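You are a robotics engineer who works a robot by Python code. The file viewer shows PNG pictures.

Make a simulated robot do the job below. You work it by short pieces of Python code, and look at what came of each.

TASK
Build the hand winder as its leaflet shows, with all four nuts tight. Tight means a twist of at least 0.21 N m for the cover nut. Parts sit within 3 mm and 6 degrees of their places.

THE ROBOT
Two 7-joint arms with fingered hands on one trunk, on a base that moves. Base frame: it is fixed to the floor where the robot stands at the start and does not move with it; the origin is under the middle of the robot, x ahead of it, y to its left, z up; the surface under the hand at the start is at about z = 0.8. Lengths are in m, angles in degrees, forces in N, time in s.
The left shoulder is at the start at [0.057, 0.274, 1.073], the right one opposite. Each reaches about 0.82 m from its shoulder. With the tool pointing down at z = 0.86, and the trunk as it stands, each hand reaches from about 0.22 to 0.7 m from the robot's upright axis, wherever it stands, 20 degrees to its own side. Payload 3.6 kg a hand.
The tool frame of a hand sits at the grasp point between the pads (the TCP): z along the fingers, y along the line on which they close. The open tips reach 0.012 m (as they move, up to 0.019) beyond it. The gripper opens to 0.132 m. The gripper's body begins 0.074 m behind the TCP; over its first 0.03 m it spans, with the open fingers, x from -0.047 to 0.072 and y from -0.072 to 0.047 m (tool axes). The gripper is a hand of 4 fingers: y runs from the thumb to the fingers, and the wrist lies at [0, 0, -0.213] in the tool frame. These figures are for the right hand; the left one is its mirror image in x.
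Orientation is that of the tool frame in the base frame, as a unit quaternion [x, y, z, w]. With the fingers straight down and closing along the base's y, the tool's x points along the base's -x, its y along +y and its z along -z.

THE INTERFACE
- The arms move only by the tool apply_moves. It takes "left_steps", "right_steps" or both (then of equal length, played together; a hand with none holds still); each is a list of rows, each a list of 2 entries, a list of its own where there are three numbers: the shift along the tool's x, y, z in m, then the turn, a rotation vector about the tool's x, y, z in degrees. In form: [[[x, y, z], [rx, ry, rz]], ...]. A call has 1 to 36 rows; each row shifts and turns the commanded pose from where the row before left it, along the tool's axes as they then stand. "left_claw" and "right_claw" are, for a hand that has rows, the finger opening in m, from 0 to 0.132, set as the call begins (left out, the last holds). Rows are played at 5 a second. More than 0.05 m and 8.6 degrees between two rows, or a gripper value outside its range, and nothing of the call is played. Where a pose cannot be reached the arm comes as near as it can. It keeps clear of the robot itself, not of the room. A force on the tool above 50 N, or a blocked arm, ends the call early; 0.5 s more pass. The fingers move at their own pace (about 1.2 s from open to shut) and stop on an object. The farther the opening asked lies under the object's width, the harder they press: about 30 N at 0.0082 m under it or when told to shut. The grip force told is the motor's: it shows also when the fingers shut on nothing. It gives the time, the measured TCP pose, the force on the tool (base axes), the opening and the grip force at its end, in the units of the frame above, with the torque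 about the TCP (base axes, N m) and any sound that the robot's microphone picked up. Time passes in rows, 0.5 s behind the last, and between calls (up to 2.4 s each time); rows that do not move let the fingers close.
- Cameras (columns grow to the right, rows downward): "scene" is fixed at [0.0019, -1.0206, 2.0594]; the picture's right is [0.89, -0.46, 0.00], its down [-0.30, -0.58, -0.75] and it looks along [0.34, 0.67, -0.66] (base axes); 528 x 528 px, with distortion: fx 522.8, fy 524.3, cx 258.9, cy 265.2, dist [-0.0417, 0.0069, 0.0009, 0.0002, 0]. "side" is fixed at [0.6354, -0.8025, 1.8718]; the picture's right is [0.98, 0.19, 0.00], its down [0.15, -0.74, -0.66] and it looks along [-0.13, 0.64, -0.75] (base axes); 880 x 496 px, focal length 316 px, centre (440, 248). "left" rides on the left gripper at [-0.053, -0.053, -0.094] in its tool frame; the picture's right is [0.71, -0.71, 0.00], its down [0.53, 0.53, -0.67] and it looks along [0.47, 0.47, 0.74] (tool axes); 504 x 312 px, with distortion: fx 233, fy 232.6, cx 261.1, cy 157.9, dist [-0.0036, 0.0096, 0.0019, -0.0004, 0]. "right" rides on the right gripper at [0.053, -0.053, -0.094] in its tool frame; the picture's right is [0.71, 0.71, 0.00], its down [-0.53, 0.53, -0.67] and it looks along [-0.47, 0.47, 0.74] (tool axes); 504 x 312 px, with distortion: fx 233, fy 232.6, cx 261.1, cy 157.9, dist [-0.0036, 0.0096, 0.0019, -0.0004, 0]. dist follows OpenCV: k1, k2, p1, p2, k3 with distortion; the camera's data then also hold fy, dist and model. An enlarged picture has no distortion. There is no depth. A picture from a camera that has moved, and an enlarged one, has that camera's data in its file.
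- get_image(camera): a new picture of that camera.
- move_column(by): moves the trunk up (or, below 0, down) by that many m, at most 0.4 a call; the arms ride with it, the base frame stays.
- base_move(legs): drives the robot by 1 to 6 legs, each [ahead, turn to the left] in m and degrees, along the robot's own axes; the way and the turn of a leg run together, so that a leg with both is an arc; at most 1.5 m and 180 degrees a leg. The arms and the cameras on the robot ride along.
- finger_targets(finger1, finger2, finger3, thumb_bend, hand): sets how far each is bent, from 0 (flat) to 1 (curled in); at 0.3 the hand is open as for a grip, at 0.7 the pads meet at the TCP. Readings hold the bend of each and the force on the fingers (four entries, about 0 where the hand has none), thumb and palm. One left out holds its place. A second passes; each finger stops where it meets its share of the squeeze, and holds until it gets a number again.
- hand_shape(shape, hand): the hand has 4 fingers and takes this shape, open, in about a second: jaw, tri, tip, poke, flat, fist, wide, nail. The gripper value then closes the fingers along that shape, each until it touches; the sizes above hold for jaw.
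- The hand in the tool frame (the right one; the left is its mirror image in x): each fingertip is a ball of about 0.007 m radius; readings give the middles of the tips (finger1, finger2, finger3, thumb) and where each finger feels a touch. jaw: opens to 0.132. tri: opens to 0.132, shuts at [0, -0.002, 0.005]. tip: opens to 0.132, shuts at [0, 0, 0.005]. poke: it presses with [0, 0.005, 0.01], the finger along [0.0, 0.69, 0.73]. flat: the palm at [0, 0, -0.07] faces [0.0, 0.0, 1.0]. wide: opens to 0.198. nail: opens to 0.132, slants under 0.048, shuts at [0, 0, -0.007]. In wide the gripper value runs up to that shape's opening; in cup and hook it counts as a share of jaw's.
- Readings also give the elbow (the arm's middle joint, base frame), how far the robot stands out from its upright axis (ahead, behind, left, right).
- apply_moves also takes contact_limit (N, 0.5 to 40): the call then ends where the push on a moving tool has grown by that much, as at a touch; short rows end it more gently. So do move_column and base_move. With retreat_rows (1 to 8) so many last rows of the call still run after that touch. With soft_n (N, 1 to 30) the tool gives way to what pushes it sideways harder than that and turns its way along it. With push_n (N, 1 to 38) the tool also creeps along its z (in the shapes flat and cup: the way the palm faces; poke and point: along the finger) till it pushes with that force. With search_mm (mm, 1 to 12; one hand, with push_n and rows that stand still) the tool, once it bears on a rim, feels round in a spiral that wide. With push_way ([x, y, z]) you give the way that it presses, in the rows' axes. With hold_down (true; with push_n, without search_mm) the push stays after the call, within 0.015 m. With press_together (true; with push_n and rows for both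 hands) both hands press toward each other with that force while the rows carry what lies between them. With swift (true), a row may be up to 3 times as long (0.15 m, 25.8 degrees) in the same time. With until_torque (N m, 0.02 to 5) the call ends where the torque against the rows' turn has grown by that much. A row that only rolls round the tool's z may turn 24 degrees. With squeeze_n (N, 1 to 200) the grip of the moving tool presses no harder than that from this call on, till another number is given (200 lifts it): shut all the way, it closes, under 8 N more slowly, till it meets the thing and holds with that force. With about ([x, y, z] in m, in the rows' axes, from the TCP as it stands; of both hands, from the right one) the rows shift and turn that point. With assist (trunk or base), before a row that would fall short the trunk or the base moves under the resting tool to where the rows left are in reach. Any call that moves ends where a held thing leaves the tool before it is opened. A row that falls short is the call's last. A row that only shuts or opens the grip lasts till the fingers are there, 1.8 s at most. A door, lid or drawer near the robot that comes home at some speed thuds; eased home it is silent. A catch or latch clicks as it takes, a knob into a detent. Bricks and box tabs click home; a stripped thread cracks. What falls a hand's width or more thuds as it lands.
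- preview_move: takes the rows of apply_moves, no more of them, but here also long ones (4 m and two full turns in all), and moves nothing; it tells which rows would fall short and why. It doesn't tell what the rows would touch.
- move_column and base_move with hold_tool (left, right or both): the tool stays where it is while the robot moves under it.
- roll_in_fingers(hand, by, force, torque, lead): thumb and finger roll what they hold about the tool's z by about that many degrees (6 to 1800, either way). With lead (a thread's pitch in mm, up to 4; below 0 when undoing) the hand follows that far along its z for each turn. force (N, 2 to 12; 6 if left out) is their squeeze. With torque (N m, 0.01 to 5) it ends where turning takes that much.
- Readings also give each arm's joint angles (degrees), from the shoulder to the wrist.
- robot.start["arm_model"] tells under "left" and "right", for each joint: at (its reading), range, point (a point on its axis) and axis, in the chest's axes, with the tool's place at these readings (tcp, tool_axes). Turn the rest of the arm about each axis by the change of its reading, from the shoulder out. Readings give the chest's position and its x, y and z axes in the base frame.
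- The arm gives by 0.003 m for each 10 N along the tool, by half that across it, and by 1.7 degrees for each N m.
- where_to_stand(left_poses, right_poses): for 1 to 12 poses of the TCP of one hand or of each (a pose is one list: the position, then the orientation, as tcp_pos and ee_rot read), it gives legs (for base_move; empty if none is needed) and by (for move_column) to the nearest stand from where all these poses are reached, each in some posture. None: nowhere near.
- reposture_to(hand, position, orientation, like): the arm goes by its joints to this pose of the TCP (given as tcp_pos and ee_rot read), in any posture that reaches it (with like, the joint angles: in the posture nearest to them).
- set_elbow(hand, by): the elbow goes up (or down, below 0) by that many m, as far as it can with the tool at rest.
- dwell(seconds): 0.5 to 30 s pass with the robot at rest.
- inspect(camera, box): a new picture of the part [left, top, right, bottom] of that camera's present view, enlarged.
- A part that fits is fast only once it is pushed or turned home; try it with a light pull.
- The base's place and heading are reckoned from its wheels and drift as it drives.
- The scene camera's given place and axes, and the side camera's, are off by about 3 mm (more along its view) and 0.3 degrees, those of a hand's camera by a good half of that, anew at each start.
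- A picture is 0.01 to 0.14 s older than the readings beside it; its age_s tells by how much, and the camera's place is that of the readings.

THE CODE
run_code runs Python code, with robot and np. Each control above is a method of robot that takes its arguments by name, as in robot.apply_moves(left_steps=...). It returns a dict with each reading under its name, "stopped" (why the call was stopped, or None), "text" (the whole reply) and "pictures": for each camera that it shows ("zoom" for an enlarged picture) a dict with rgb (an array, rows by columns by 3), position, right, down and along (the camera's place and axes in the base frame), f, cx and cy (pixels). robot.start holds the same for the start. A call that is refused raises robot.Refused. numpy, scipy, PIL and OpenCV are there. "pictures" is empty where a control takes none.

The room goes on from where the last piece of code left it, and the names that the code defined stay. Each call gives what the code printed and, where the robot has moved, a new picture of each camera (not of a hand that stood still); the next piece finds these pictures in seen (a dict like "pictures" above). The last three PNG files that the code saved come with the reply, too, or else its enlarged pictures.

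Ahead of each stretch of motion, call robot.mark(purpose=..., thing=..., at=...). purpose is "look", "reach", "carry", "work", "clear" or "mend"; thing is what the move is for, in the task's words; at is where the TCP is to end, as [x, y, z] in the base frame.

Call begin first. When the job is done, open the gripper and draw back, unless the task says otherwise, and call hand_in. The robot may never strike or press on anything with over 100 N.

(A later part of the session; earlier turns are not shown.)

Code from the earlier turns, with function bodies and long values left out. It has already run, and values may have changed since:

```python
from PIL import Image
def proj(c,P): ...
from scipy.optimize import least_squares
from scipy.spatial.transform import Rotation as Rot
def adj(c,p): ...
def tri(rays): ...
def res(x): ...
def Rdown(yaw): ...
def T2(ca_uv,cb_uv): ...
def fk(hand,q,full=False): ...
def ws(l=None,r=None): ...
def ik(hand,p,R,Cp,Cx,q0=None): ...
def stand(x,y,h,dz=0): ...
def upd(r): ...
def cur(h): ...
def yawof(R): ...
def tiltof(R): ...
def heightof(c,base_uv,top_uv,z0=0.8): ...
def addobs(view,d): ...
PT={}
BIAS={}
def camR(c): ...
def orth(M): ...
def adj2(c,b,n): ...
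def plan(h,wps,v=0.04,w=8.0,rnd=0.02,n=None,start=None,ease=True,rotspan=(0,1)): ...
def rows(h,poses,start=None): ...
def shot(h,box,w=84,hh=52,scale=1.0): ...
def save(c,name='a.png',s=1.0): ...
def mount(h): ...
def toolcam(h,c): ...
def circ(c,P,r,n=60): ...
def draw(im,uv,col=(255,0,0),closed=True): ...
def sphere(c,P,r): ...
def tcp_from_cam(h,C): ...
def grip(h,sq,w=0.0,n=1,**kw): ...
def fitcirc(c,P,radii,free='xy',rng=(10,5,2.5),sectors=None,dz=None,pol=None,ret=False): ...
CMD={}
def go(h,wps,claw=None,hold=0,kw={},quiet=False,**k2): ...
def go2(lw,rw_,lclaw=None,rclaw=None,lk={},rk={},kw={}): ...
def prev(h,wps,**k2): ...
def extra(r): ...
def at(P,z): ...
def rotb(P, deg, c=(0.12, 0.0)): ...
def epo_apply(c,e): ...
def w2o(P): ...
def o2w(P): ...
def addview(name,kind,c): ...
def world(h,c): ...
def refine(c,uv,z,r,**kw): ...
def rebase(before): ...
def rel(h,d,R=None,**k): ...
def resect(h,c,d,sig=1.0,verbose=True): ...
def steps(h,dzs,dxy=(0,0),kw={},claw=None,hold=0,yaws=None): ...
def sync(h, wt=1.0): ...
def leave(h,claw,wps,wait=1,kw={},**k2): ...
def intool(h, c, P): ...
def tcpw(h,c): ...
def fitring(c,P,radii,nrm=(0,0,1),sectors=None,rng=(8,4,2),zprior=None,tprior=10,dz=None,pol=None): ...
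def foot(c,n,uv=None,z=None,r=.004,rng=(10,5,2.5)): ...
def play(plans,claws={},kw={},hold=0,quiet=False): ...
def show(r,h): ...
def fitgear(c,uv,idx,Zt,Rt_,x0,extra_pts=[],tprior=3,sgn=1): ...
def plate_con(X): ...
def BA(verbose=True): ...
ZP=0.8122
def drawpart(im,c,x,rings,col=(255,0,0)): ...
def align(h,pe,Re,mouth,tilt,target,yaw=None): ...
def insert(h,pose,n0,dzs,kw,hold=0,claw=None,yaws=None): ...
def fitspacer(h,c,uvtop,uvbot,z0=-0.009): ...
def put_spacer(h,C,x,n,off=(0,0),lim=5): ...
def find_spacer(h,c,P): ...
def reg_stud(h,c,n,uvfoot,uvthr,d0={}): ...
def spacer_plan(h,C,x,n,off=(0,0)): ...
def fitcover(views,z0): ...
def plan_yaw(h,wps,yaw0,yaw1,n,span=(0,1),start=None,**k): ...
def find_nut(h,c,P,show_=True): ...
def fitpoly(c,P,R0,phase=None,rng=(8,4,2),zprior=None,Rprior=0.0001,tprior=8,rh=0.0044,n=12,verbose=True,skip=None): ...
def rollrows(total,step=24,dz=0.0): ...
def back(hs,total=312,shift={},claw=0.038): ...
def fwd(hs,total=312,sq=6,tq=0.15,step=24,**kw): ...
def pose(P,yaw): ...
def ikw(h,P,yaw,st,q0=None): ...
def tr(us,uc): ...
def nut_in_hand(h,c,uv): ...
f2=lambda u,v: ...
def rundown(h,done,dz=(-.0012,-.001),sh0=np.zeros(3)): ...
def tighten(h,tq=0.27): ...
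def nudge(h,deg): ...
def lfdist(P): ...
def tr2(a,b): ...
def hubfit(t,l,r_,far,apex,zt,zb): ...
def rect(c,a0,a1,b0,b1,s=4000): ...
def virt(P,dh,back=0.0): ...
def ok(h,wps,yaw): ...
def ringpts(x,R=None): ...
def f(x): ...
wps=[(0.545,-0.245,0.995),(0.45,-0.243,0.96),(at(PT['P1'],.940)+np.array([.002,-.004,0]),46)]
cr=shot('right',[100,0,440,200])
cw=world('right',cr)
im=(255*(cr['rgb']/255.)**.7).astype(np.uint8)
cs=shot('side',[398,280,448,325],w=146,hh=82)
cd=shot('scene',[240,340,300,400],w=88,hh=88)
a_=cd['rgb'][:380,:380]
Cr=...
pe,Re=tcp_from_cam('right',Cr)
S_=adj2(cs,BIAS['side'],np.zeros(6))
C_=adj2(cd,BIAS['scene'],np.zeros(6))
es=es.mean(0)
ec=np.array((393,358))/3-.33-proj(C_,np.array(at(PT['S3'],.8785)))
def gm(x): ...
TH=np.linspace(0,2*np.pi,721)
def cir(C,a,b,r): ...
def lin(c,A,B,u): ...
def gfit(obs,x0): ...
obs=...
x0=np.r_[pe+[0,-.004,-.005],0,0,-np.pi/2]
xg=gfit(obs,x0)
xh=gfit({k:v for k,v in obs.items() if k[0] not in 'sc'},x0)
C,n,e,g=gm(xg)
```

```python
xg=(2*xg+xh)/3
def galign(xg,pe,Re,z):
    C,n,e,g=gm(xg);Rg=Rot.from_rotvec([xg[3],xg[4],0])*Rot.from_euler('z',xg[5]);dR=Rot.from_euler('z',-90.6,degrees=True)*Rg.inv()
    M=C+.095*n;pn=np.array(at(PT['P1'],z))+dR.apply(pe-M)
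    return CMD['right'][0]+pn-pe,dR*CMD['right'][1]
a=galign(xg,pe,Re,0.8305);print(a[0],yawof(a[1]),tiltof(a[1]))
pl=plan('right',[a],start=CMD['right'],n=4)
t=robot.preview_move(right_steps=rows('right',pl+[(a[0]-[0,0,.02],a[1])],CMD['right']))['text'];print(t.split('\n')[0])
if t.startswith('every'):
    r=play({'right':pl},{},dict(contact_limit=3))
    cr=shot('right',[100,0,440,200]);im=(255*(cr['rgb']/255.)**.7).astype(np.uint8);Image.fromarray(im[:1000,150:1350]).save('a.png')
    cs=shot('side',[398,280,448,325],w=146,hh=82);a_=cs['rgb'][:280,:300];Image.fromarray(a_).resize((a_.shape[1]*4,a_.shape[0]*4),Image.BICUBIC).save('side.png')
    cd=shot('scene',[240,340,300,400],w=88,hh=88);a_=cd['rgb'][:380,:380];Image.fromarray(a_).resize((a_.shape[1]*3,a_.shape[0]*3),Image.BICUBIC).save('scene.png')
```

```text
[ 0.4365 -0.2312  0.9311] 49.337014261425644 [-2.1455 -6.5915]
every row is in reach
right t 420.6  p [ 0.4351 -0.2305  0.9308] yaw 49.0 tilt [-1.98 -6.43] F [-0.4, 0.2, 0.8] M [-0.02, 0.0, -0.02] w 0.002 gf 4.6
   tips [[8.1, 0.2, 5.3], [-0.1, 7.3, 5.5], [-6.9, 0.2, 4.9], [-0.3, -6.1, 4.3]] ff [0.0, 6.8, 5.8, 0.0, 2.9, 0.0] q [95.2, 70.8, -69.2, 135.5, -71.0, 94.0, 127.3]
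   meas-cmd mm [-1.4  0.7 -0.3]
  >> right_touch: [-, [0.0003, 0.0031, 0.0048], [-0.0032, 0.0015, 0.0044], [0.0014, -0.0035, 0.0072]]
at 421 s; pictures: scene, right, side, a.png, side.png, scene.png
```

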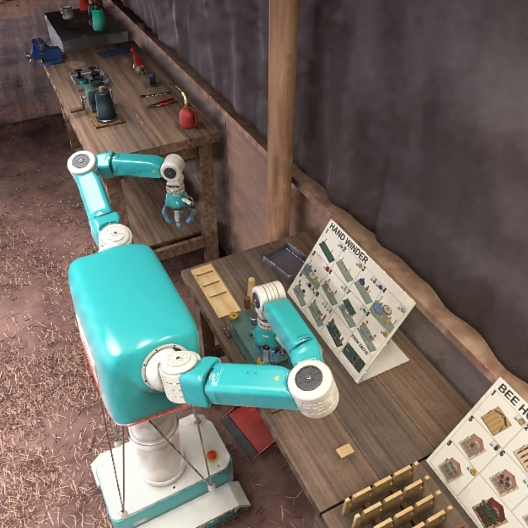

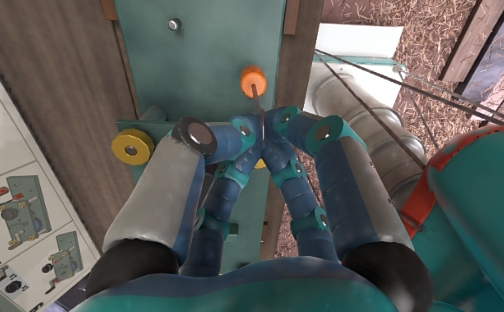

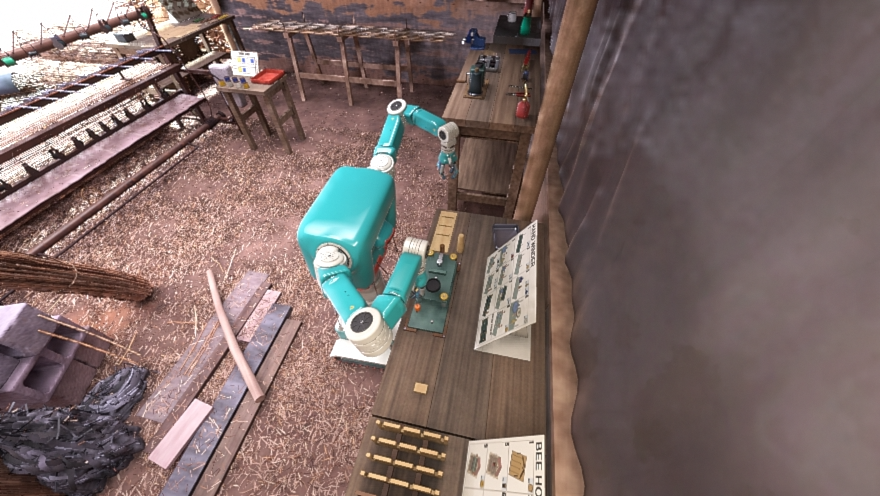

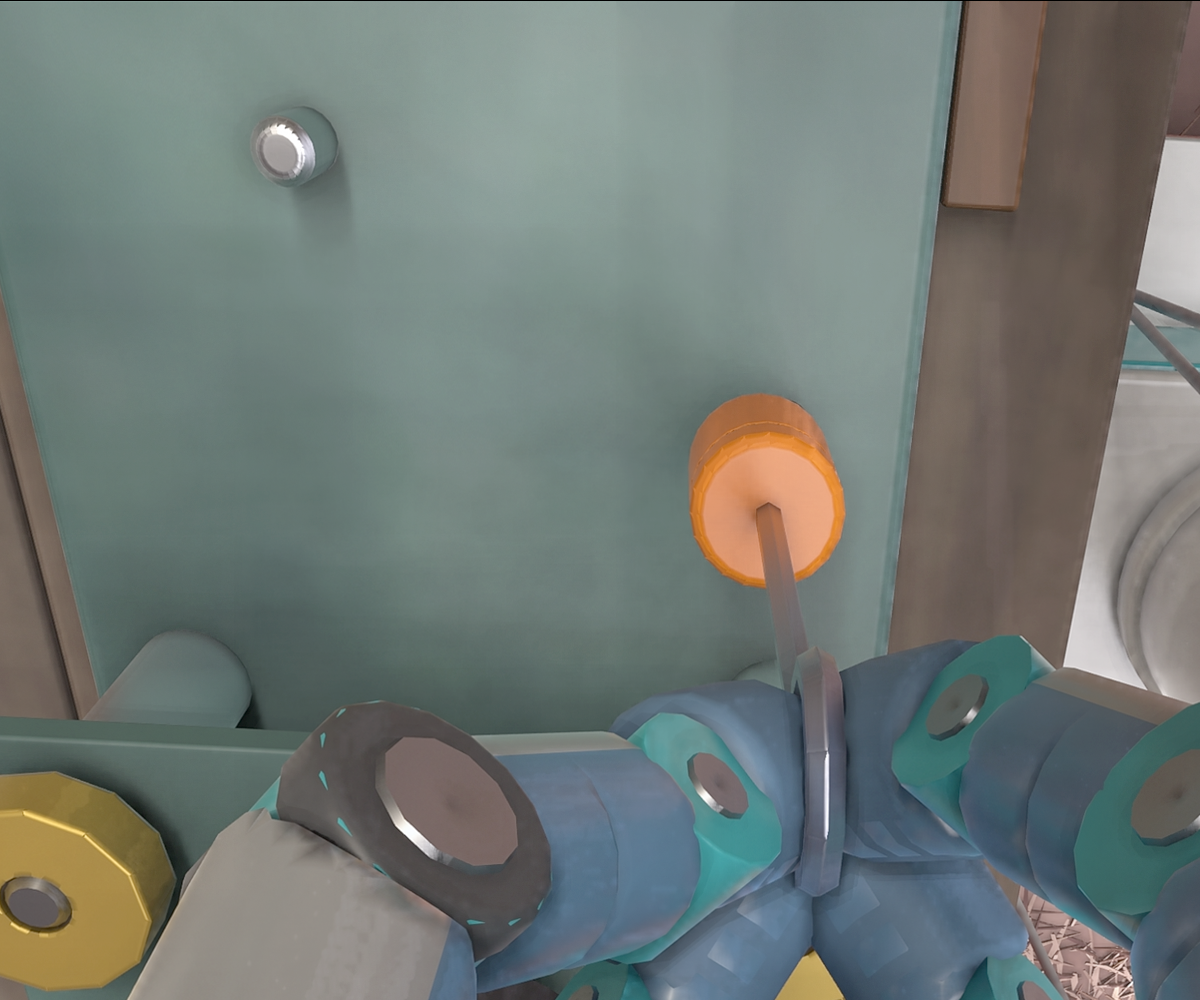

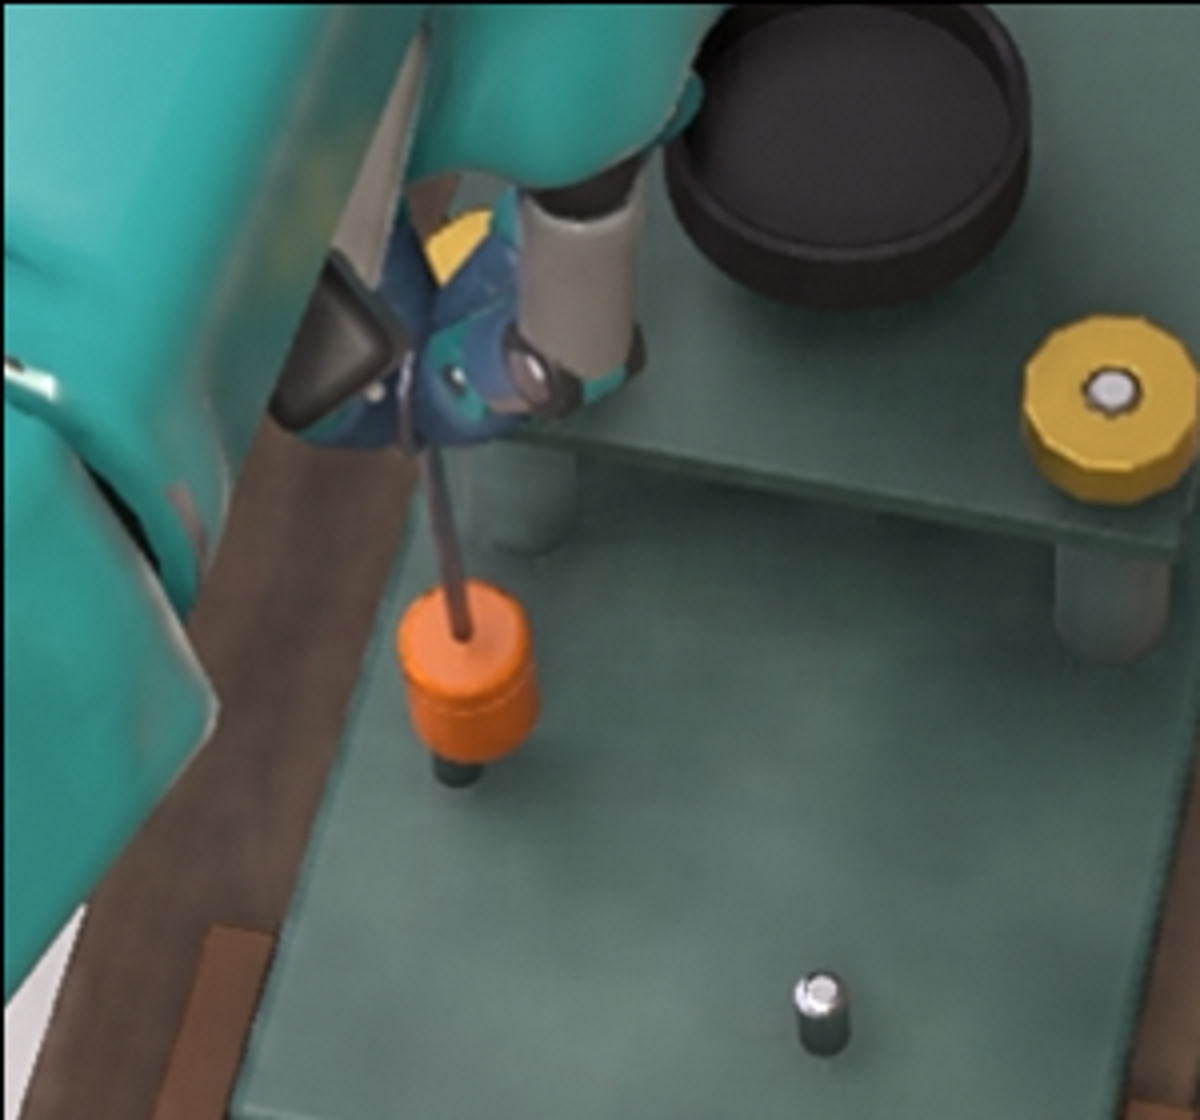

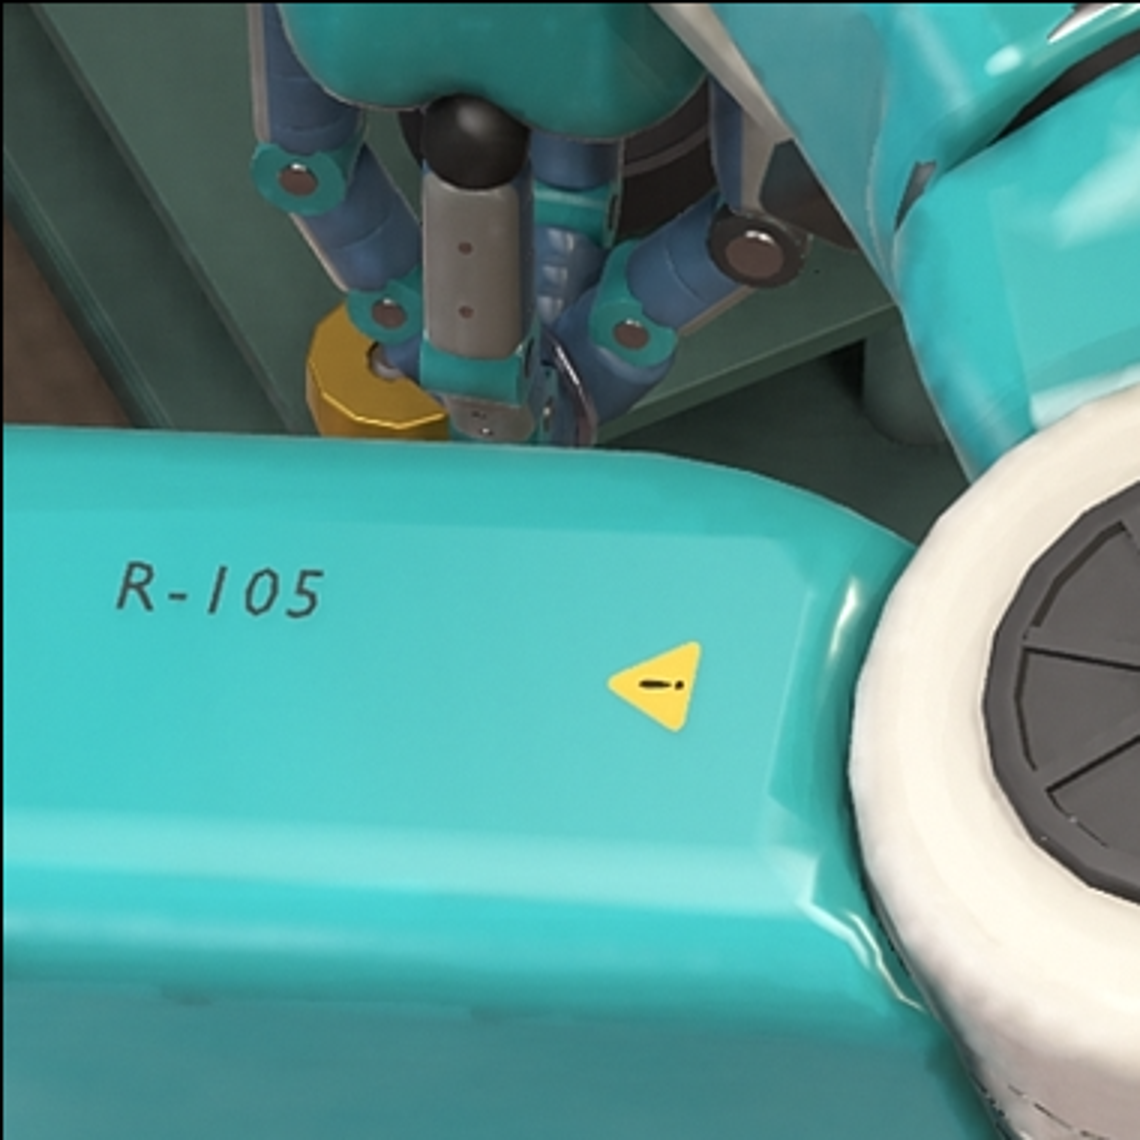

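```python
Cr=resect('right',cr,{tuple(at(PT['P2'],.8255)):(430,153),tuple(at(PT['S4'],.8785)):(185,907)},1.5)
pe,Re=tcp_from_cam('right',Cr);print(pe,yawof(Re),tiltof(Re),'P1 at',proj(Cr,np.array(at(PT['P1'],.8255))),proj(Cr,np.array(at(PT['P1'],ZP))))
S_=adj2(cs,BIAS['side'],np.zeros(6))
obs=dict(B=(918,513),W=153.5,apex=393,rn=(967,646),rf=(968,898),sB=np.array((463,636))/4-.375,sW=np.array((432,450))/4-.375)
x0=np.r_[pe+[0,-.004,-.005],0,0,-np.pi/2]
xg=gfit(obs,x0);xh=gfit({k:v for k,v in obs.items() if k[0] not in 'sc'},x0)
C,n,e,g=gm(xg);print('in tool',Re.inv().apply(C-pe),Re.inv().apply(n),PT['P1'])
```

```text
resect [ 0.2 -0.4 -0.9] [-0.05  0.01 -0.01] res [-0.2  0.3  0.1 -0.5]
[ 0.4358 -0.2297  0.9293] 49.064563755933264 [-2.0637 -6.5472] P1 at [933.6946 453.1817] [931.1105 427.455 ]
res [ 0.   0.1  1.5  0.3 -0.1  1.2 -0.1 -0.8  0.3  1.3 -1.5]
C [ 0.4352 -0.2359  0.9234] n [ 0.0357  0.0226 -0.9991] tilt 2.4 ring dir -88.6 mouth [ 0.4386 -0.2338  0.8285]
res [ 0.  -0.2  1.1  0.2  0.   1.2  0.  -1.2]
C [ 0.4351 -0.2357  0.923 ] n [ 0.0362  0.0214 -0.9991] tilt 2.4 ring dir -88.6 mouth [ 0.4386 -0.2337  0.828 ]
in tool [ 0.0044 -0.0033  0.0066] [-0.15    0.0357  0.988 ] [ 0.4351 -0.2349  0.8263]
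at 421 s; pictures: none, as the robot has not moved
```

```python
def glook():
    global cr,cs
    cr=shot('right',[100,0,440,200]);im=(255*(cr['rgb']/255.)**.7).astype(np.uint8);Image.fromarray(im[:1000,150:1350]).save('a.png')
    cs=shot('side',[398,280,448,325],w=146,hh=82);a_=cs['rgb'][:280,:300];Image.fromarray(a_).resize((a_.shape[1]*4,a_.shape[0]*4),Image.BICUBIC).save('side.png')
a=galign(xg,pe,Re,0.8280);print(a[0],yawof(a[1]),tiltof(a[1]))
r=play({'right':plan('right',[a],start=CMD['right'],n=2)},{},dict(contact_limit=2.5))
glook()
```

```text
[ 0.4368 -0.2301  0.9305] 47.4311811006226 [-4.4456 -7.7218]
right t 421.5  p [ 0.4369 -0.2308  0.9295] yaw 47.0 tilt [-4.22 -7.8 ] F [0.6, 0.3, 0.0] M [0.02, -0.03, 0.01] w 0.002 gf 4.2
   tips [[6.1, 0.5, 3.9], [-0.3, 5.9, 6.1], [-8.6, -0.3, 4.4], [0.3, -5.9, 4.9]] ff [2.7, 6.1, 5.3, 0.0, 3.1, 0.0] q [95.5, 69.2, -70.3, 133.5, -69.7, 95.3, 129.1]
   meas-cmd mm [ 0.1 -0.7 -1. ]
  >> right_touch: [[0.0029, -0.0017, 0.0039], [-0.0019, 0.0028, 0.0047], [-0.0033, 0.0015, 0.0047], [0.0001, -0.0028, 0.0053]]
at 422 s; pictures: scene, side, a.png, side.png
```

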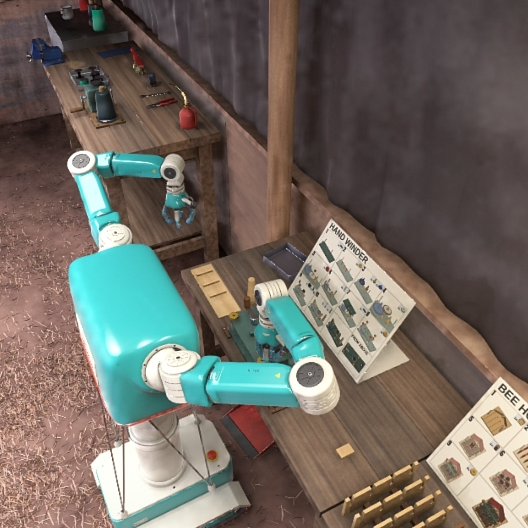

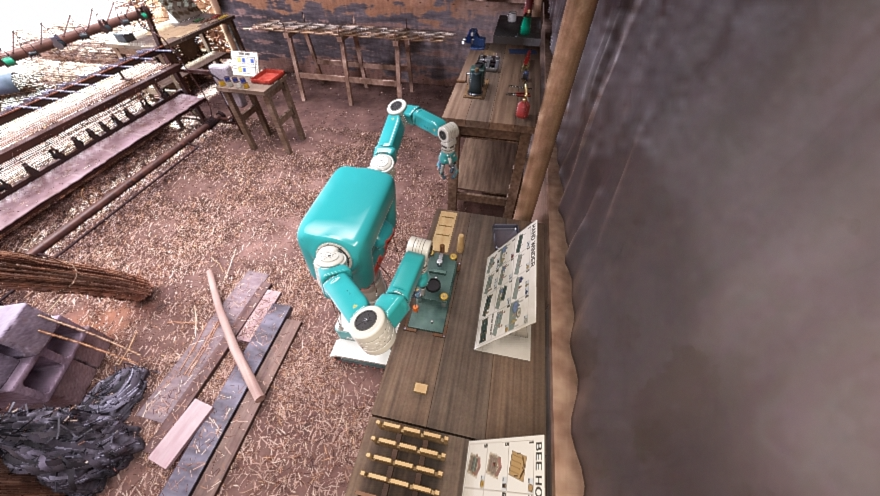

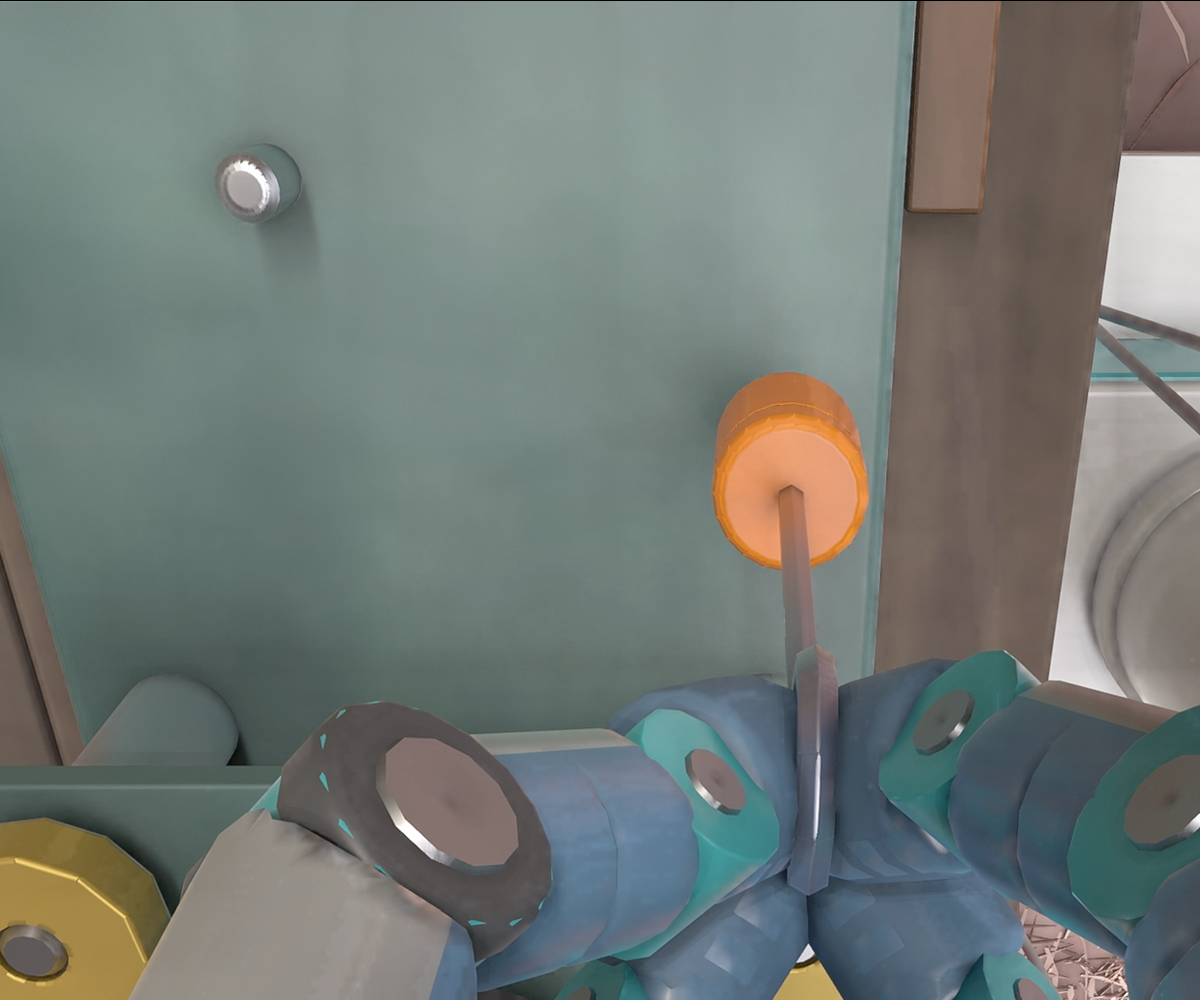

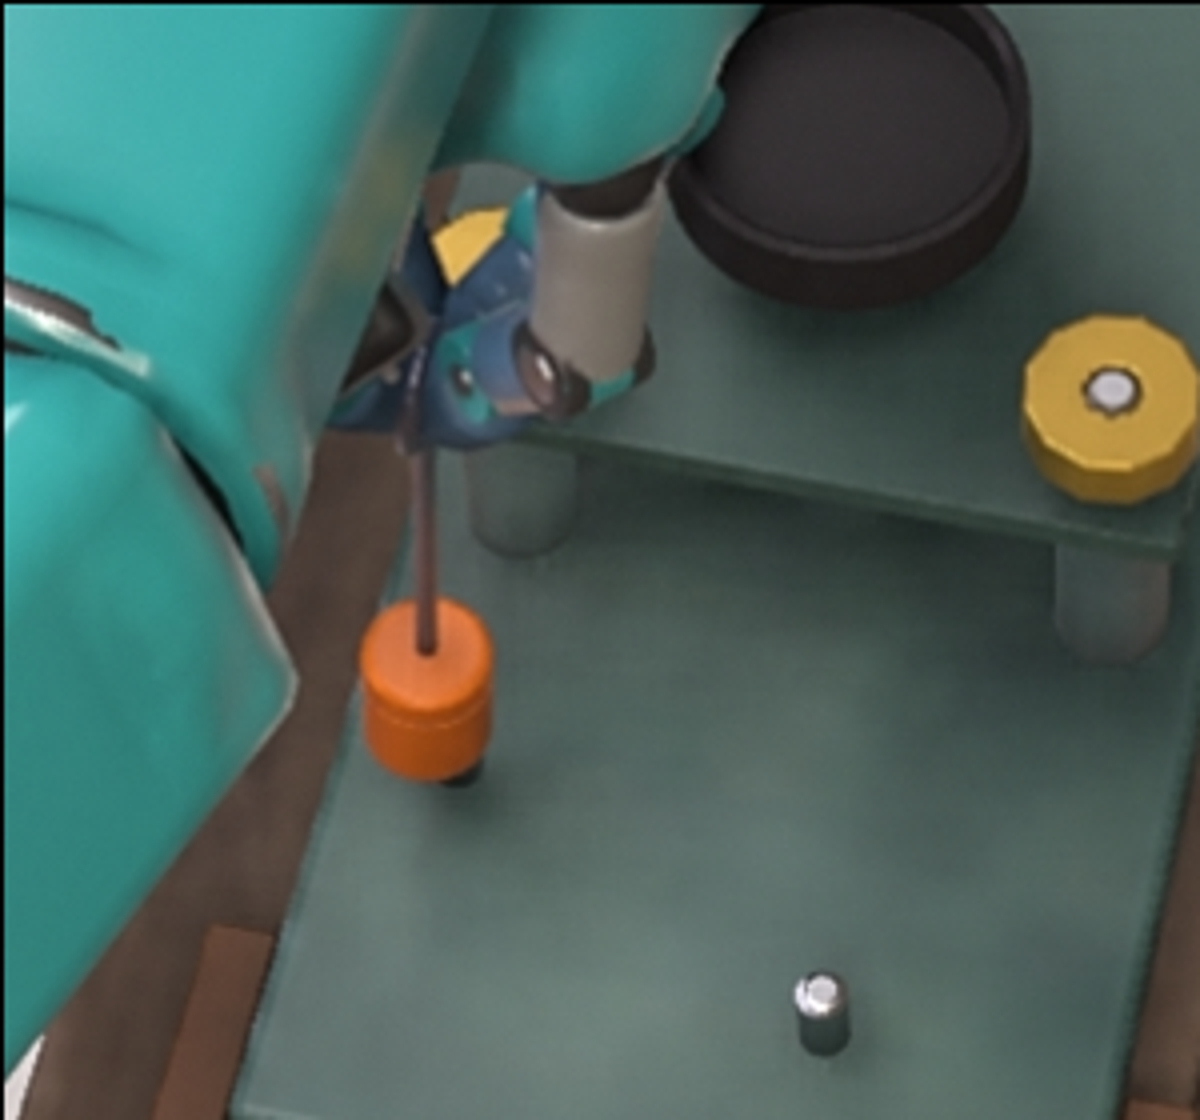

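```python
c_old=cr
r=upd(robot.dwell(seconds=1.0));show(r,'right');extra(r)
glook()
d=np.abs(cr['rgb'][:1000,150:1350].astype(int)-c_old['rgb'][:1000,150:1350]).sum(2);Image.fromarray(np.clip(d*2,0,255).astype(np.uint8)).resize((600,500)).save('d.png')
```

```text
right t 422.5  p [ 0.4365 -0.2288  0.9301] yaw 47.0 tilt [-4.22 -7.8 ] F [-0.6, -1.1, -0.8] M [0.0, 0.04, 0.03] w 0.0012 gf 5.0
   tips [[6.1, 0.5, 3.9], [-0.3, 5.9, 6.1], [-8.6, -0.3, 4.4], [0.3, -5.9, 4.9]] ff [2.9, 6.2, 5.8, 0.0, 3.3, 0.0] q [95.5, 69.1, -70.2, 133.5, -69.7, 95.4, 129.2]
  >> left_mean force: [0.15, -0.22, 0.09]
  >> right_mean force: [0.11, -0.01, -0.09]
  >> right_touch: [[0.0023, -0.0017, 0.0043], [-0.0015, 0.0029, 0.0061], [-0.0036, 0.0009, 0.0045], [0.0003, -0.0012, 0.0049]]
at 423 s; pictures: scene, side, a.png, side.png, d.png
```

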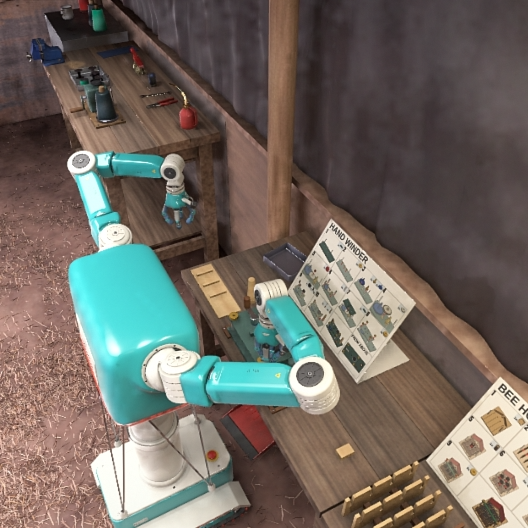

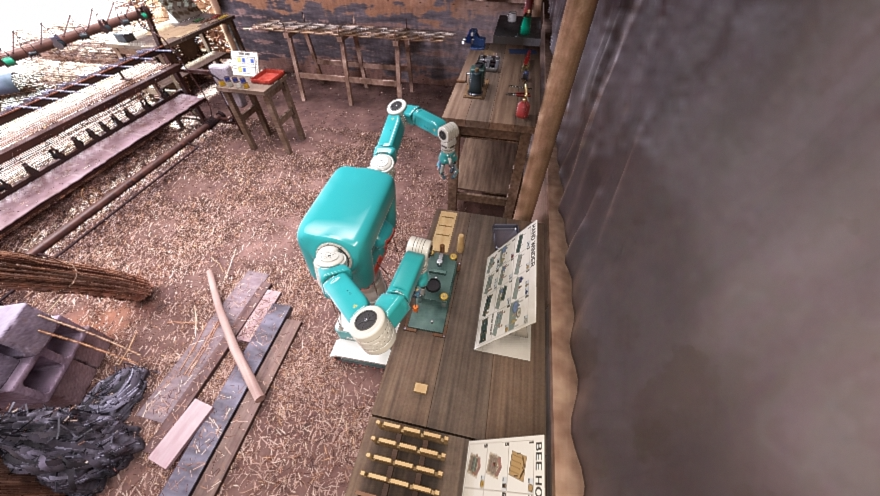

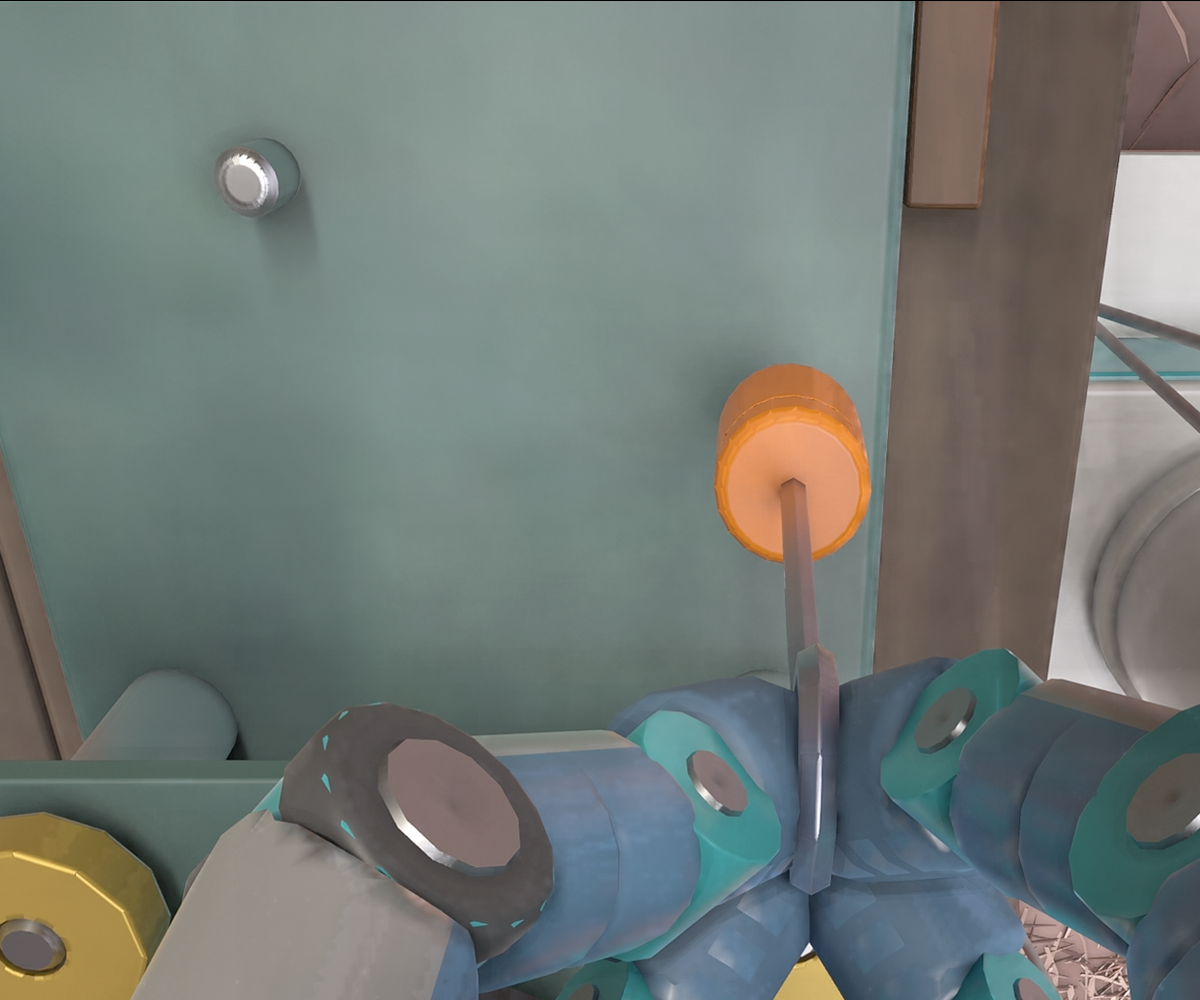

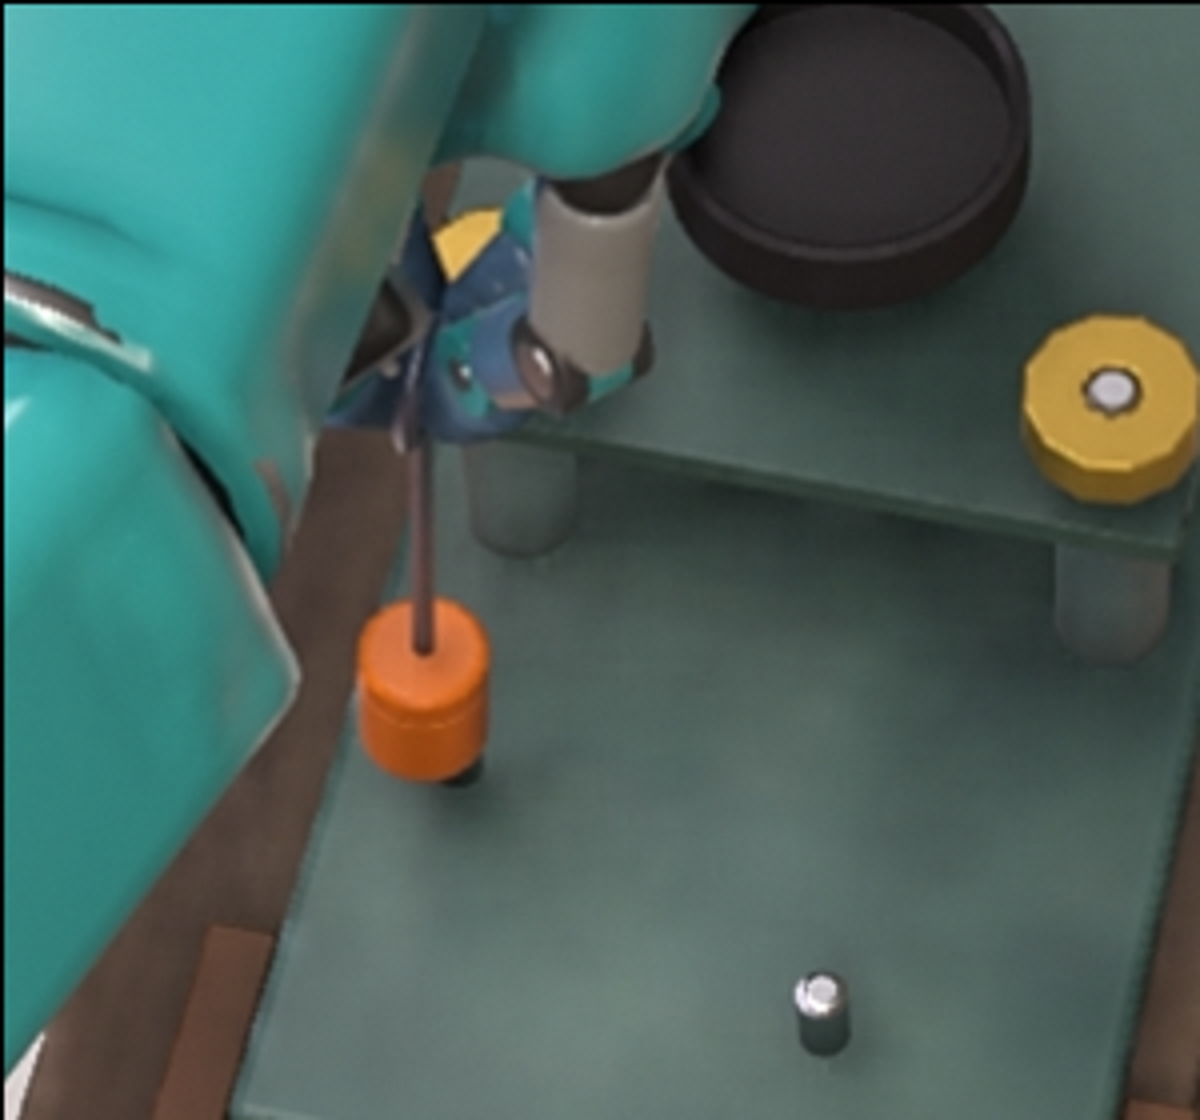

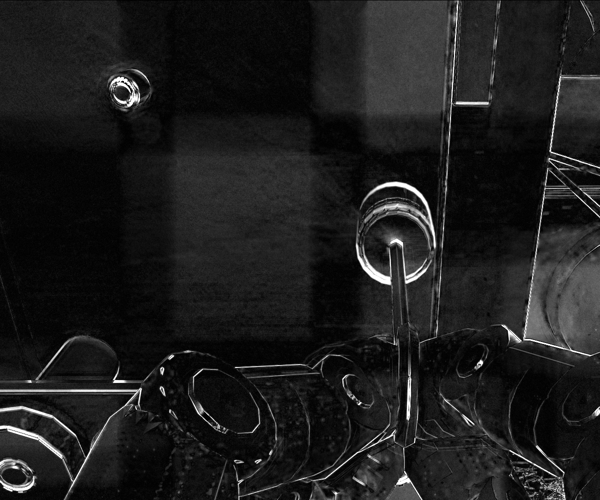

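```python
def gsolve(P2,S4,B,W,apex,rn,rf,sB,sW):
    global Cr,pe,Re,S_,xg
    o=np.array([150,0])
    Cr=resect('right',cr,{tuple(at(PT['P2'],.8255)):o+P2,tuple(at(PT['S4'],.8785)):o+S4},1.5)
    pe,Re=tcp_from_cam('right',Cr);print(pe,yawof(Re),tiltof(Re))
    S_=adj2(cs,BIAS['side'],np.zeros(6))
    obs=dict(B=o+B,W=W,apex=apex,rn=o+rn,rf=o+rf,sB=np.array(sB)/4-.375,sW=np.array(sW)/4-.375)
    xg=gfit(obs,np.r_[pe+[0,-.004,-.005],0,0,-np.pi/2])
    C,n,e,g=gm(xg);print('in tool',Re.inv().apply(C-pe),Re.inv().apply(n),'mouth-pin',((C+.095*n-at(PT['P1'],.8255))*1e3).round(1))
gsolve((244,181),(31,947),(793,488),155,363,(815,644),(812,895),(424,653),(420,450))
```

```text
resect [-0.   0.4 -0.5] [ 0.05  0.04 -0.05] res [ 0.4  0.5 -0.4 -0.5]
[ 0.4364 -0.2279  0.9288] 46.98886321541326 [-4.2507 -7.7555]
res [ 0.1  0.   1.3  0.1  0.1  0.8  0.1 -1.  -0.1  0.4  0.9]
C [ 0.4356 -0.2344  0.9227] n [-0.0451 -0.0427 -0.9981] tilt 3.6 ring dir -90.4 mouth [ 0.4313 -0.2385  0.8279]
in tool [ 0.0043 -0.0036  0.007 ] [-0.0878  0.0423  0.9952] mouth-pin [-3.8 -3.6  2.4]
at 423 s; pictures: none, as the robot has not moved
```

```python
a=galign(xg,pe,Re,0.8280);print(a[0],yawof(a[1]),tiltof(a[1]))
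r=play({'right':plan('right',[a],start=CMD['right'],n=3)},{},dict(contact_limit=2.5))
glook()
```

```text
[ 0.4361 -0.2309  0.9311] 47.09491772236725 [-1.8977 -5.2851]
right t 423.6  p [ 0.4363 -0.2299  0.9302] yaw 46.8 tilt [-1.85 -5.53] F [-0.4, -0.3, -0.3] M [0.01, 0.0, -0.01] w 0.003 gf 4.9
   tips [[5.6, 0.1, 3.4], [-0.2, 6.9, 5.1], [-8.6, -0.3, 4.4], [-0.3, -5.7, 4.2]] ff [3.4, 6.2, 6.1, 0.1, 3.4, 0.0] q [94.9, 71.5, -69.0, 136.0, -71.0, 93.1, 129.4]
   meas-cmd mm [ 0.2  1.  -0.9]
  >> right_touch: [[0.003, -0.0027, 0.0055], [-0.0013, 0.0028, 0.0057], [-0.0027, 0.0011, 0.0055], [0.0001, -0.0022, 0.0047]]
at 424 s; pictures: scene, right, side, a.png, side.png
```

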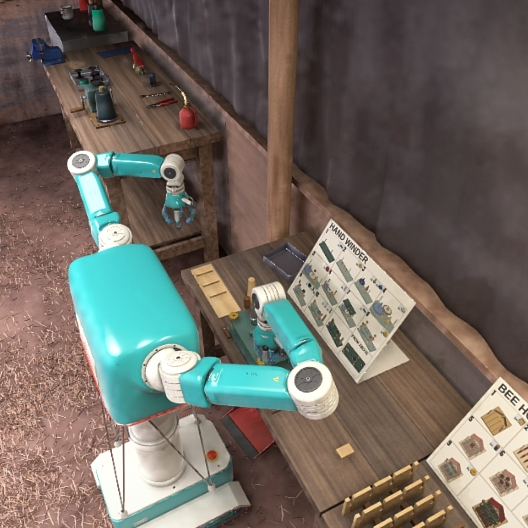

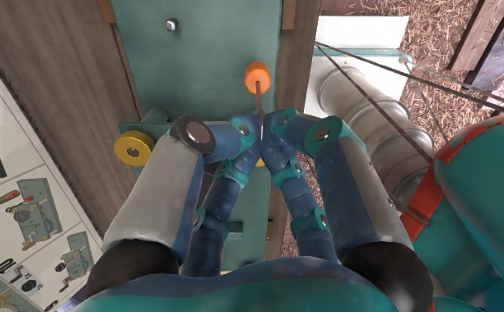

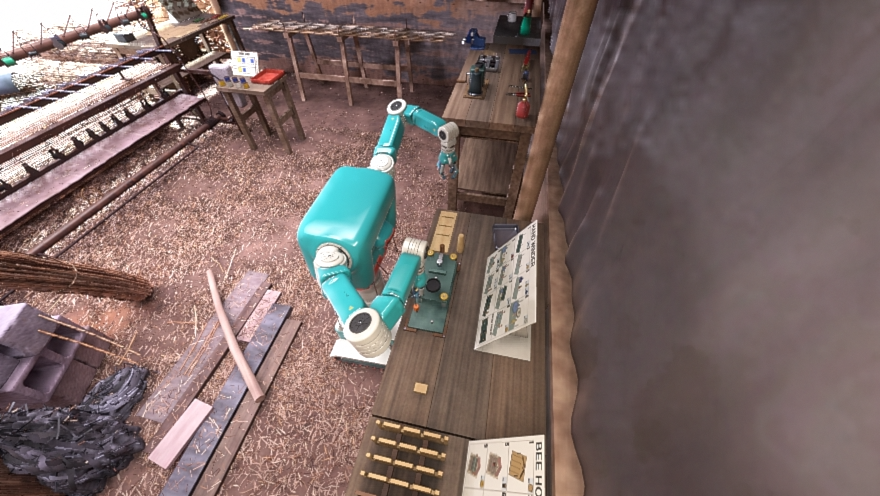

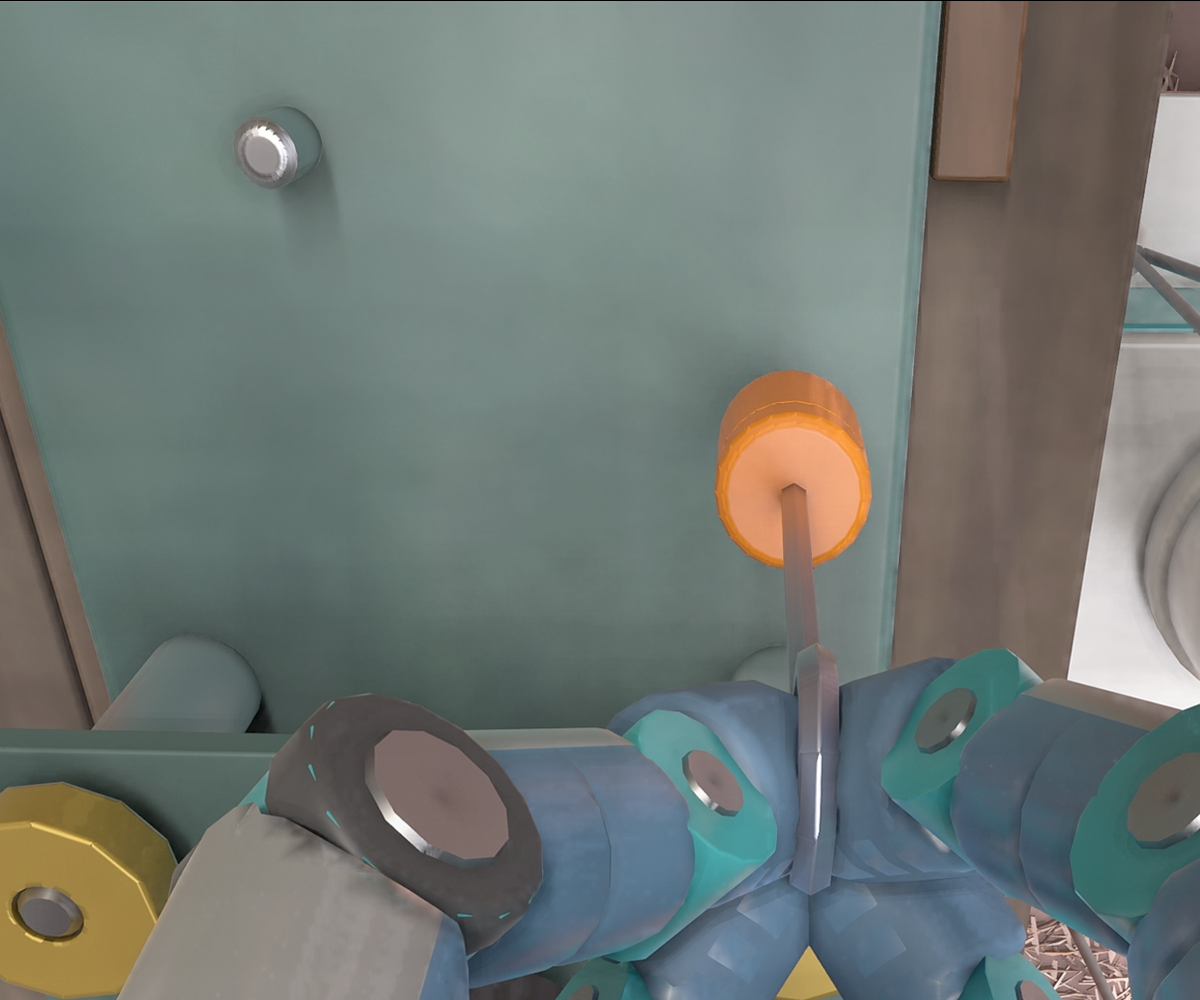

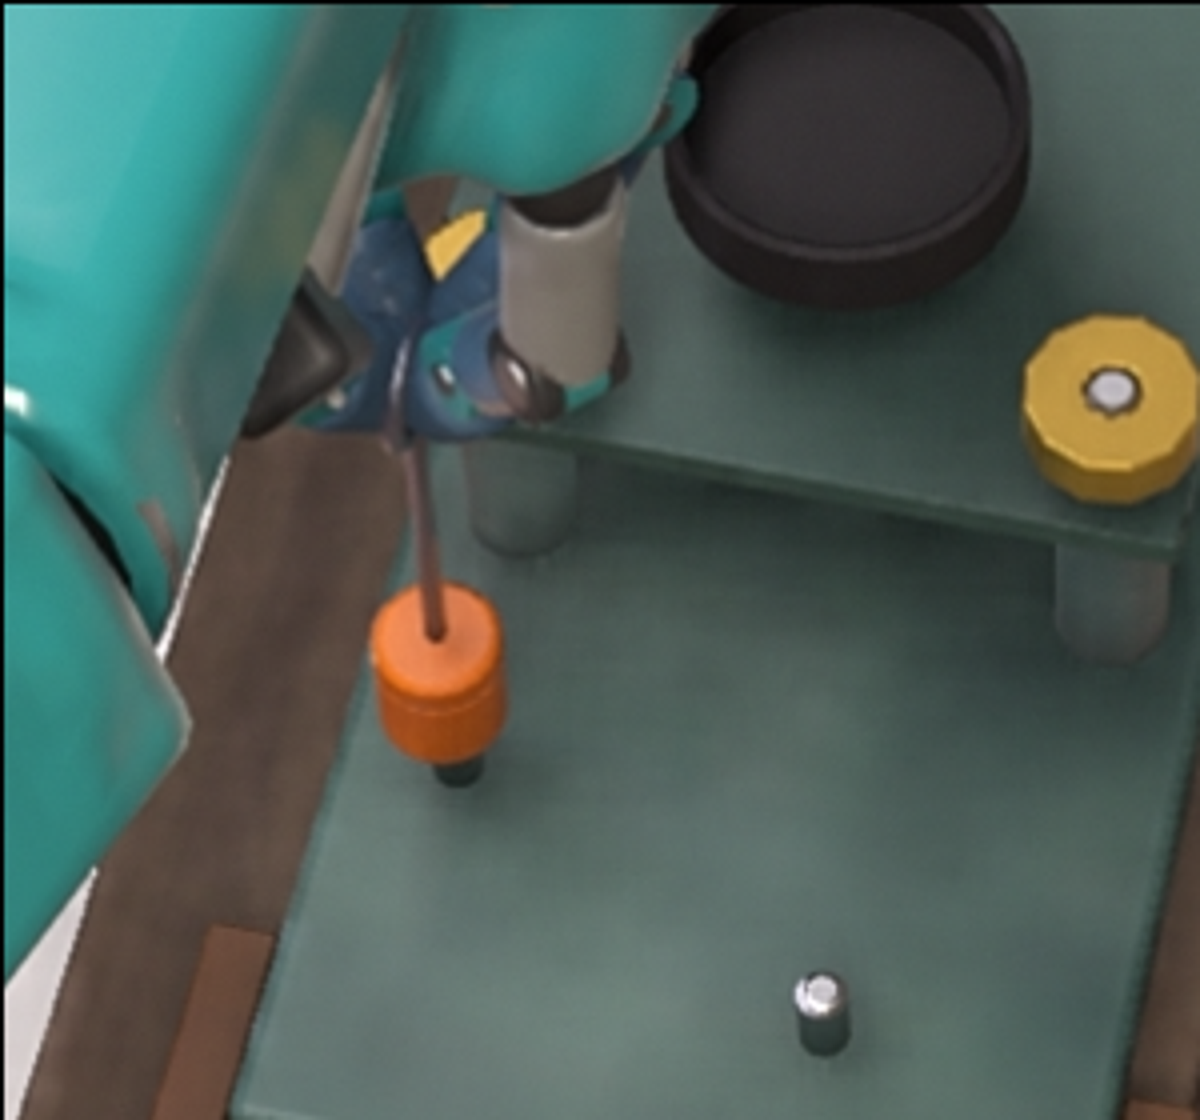

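```python
gsolve((262,154),(47,914),(793.5,494),155,369,(815,643),(812,895),(435,637),(413,450))
```

```text
resect [-0.8 -0.7 -0.7] [-0.08  0.07  0.03] res [-0.1 -0.2  0.3 -0.1]
[ 0.4345 -0.2288  0.9294] 46.867149463745164 [-1.9822 -5.6422]
res [ 0.2 -0.6  1.6  0.6  0.1  0.8  0.1 -0.8  0.2  0.4  1.2]
C [ 0.434  -0.2355  0.9238] n [-0.0066  0.0062 -1.    ] tilt 0.5 ring dir -90.3 mouth [ 0.4334 -0.2349  0.8288]
in tool [ 0.0046 -0.0039  0.0063] [-0.0954  0.0514  0.9941] mouth-pin [-1.7  0.   3.3]
at 424 s; pictures: none, as the robot has not moved
```

```python
r=steps('right',[-.0005,-.001,-.001,-.0015,-.0015,-.002],dxy=(.0017,0),kw=dict(contact_limit=2.5))
glook()
```

```text
right t 425.3  p [ 0.4383 -0.2297  0.924 ] yaw 46.8 tilt [-1.85 -5.53] F [0.5, -0.6, 1.1] M [0.02, 0.02, 0.01] w 0.0014 gf 4.0
   tips [[5.6, 0.1, 3.4], [-0.2, 3.5, 4.1], [-3.1, -0.3, 3.0], [0.3, -3.3, 3.5]] ff [3.7, 0.1, 0.0, 0.0, 2.3, 0.1] q [94.0, 71.1, -69.6, 135.9, -72.4, 92.7, 129.3]
   meas-cmd mm [0.5 1.2 0.4]
  >> right_touch: [[0.0041, 0.001, 0.008], -, -, [0.0004, -0.0026, 0.0036]]
at 425 s; pictures: scene, right, side, a.png, side.png
```

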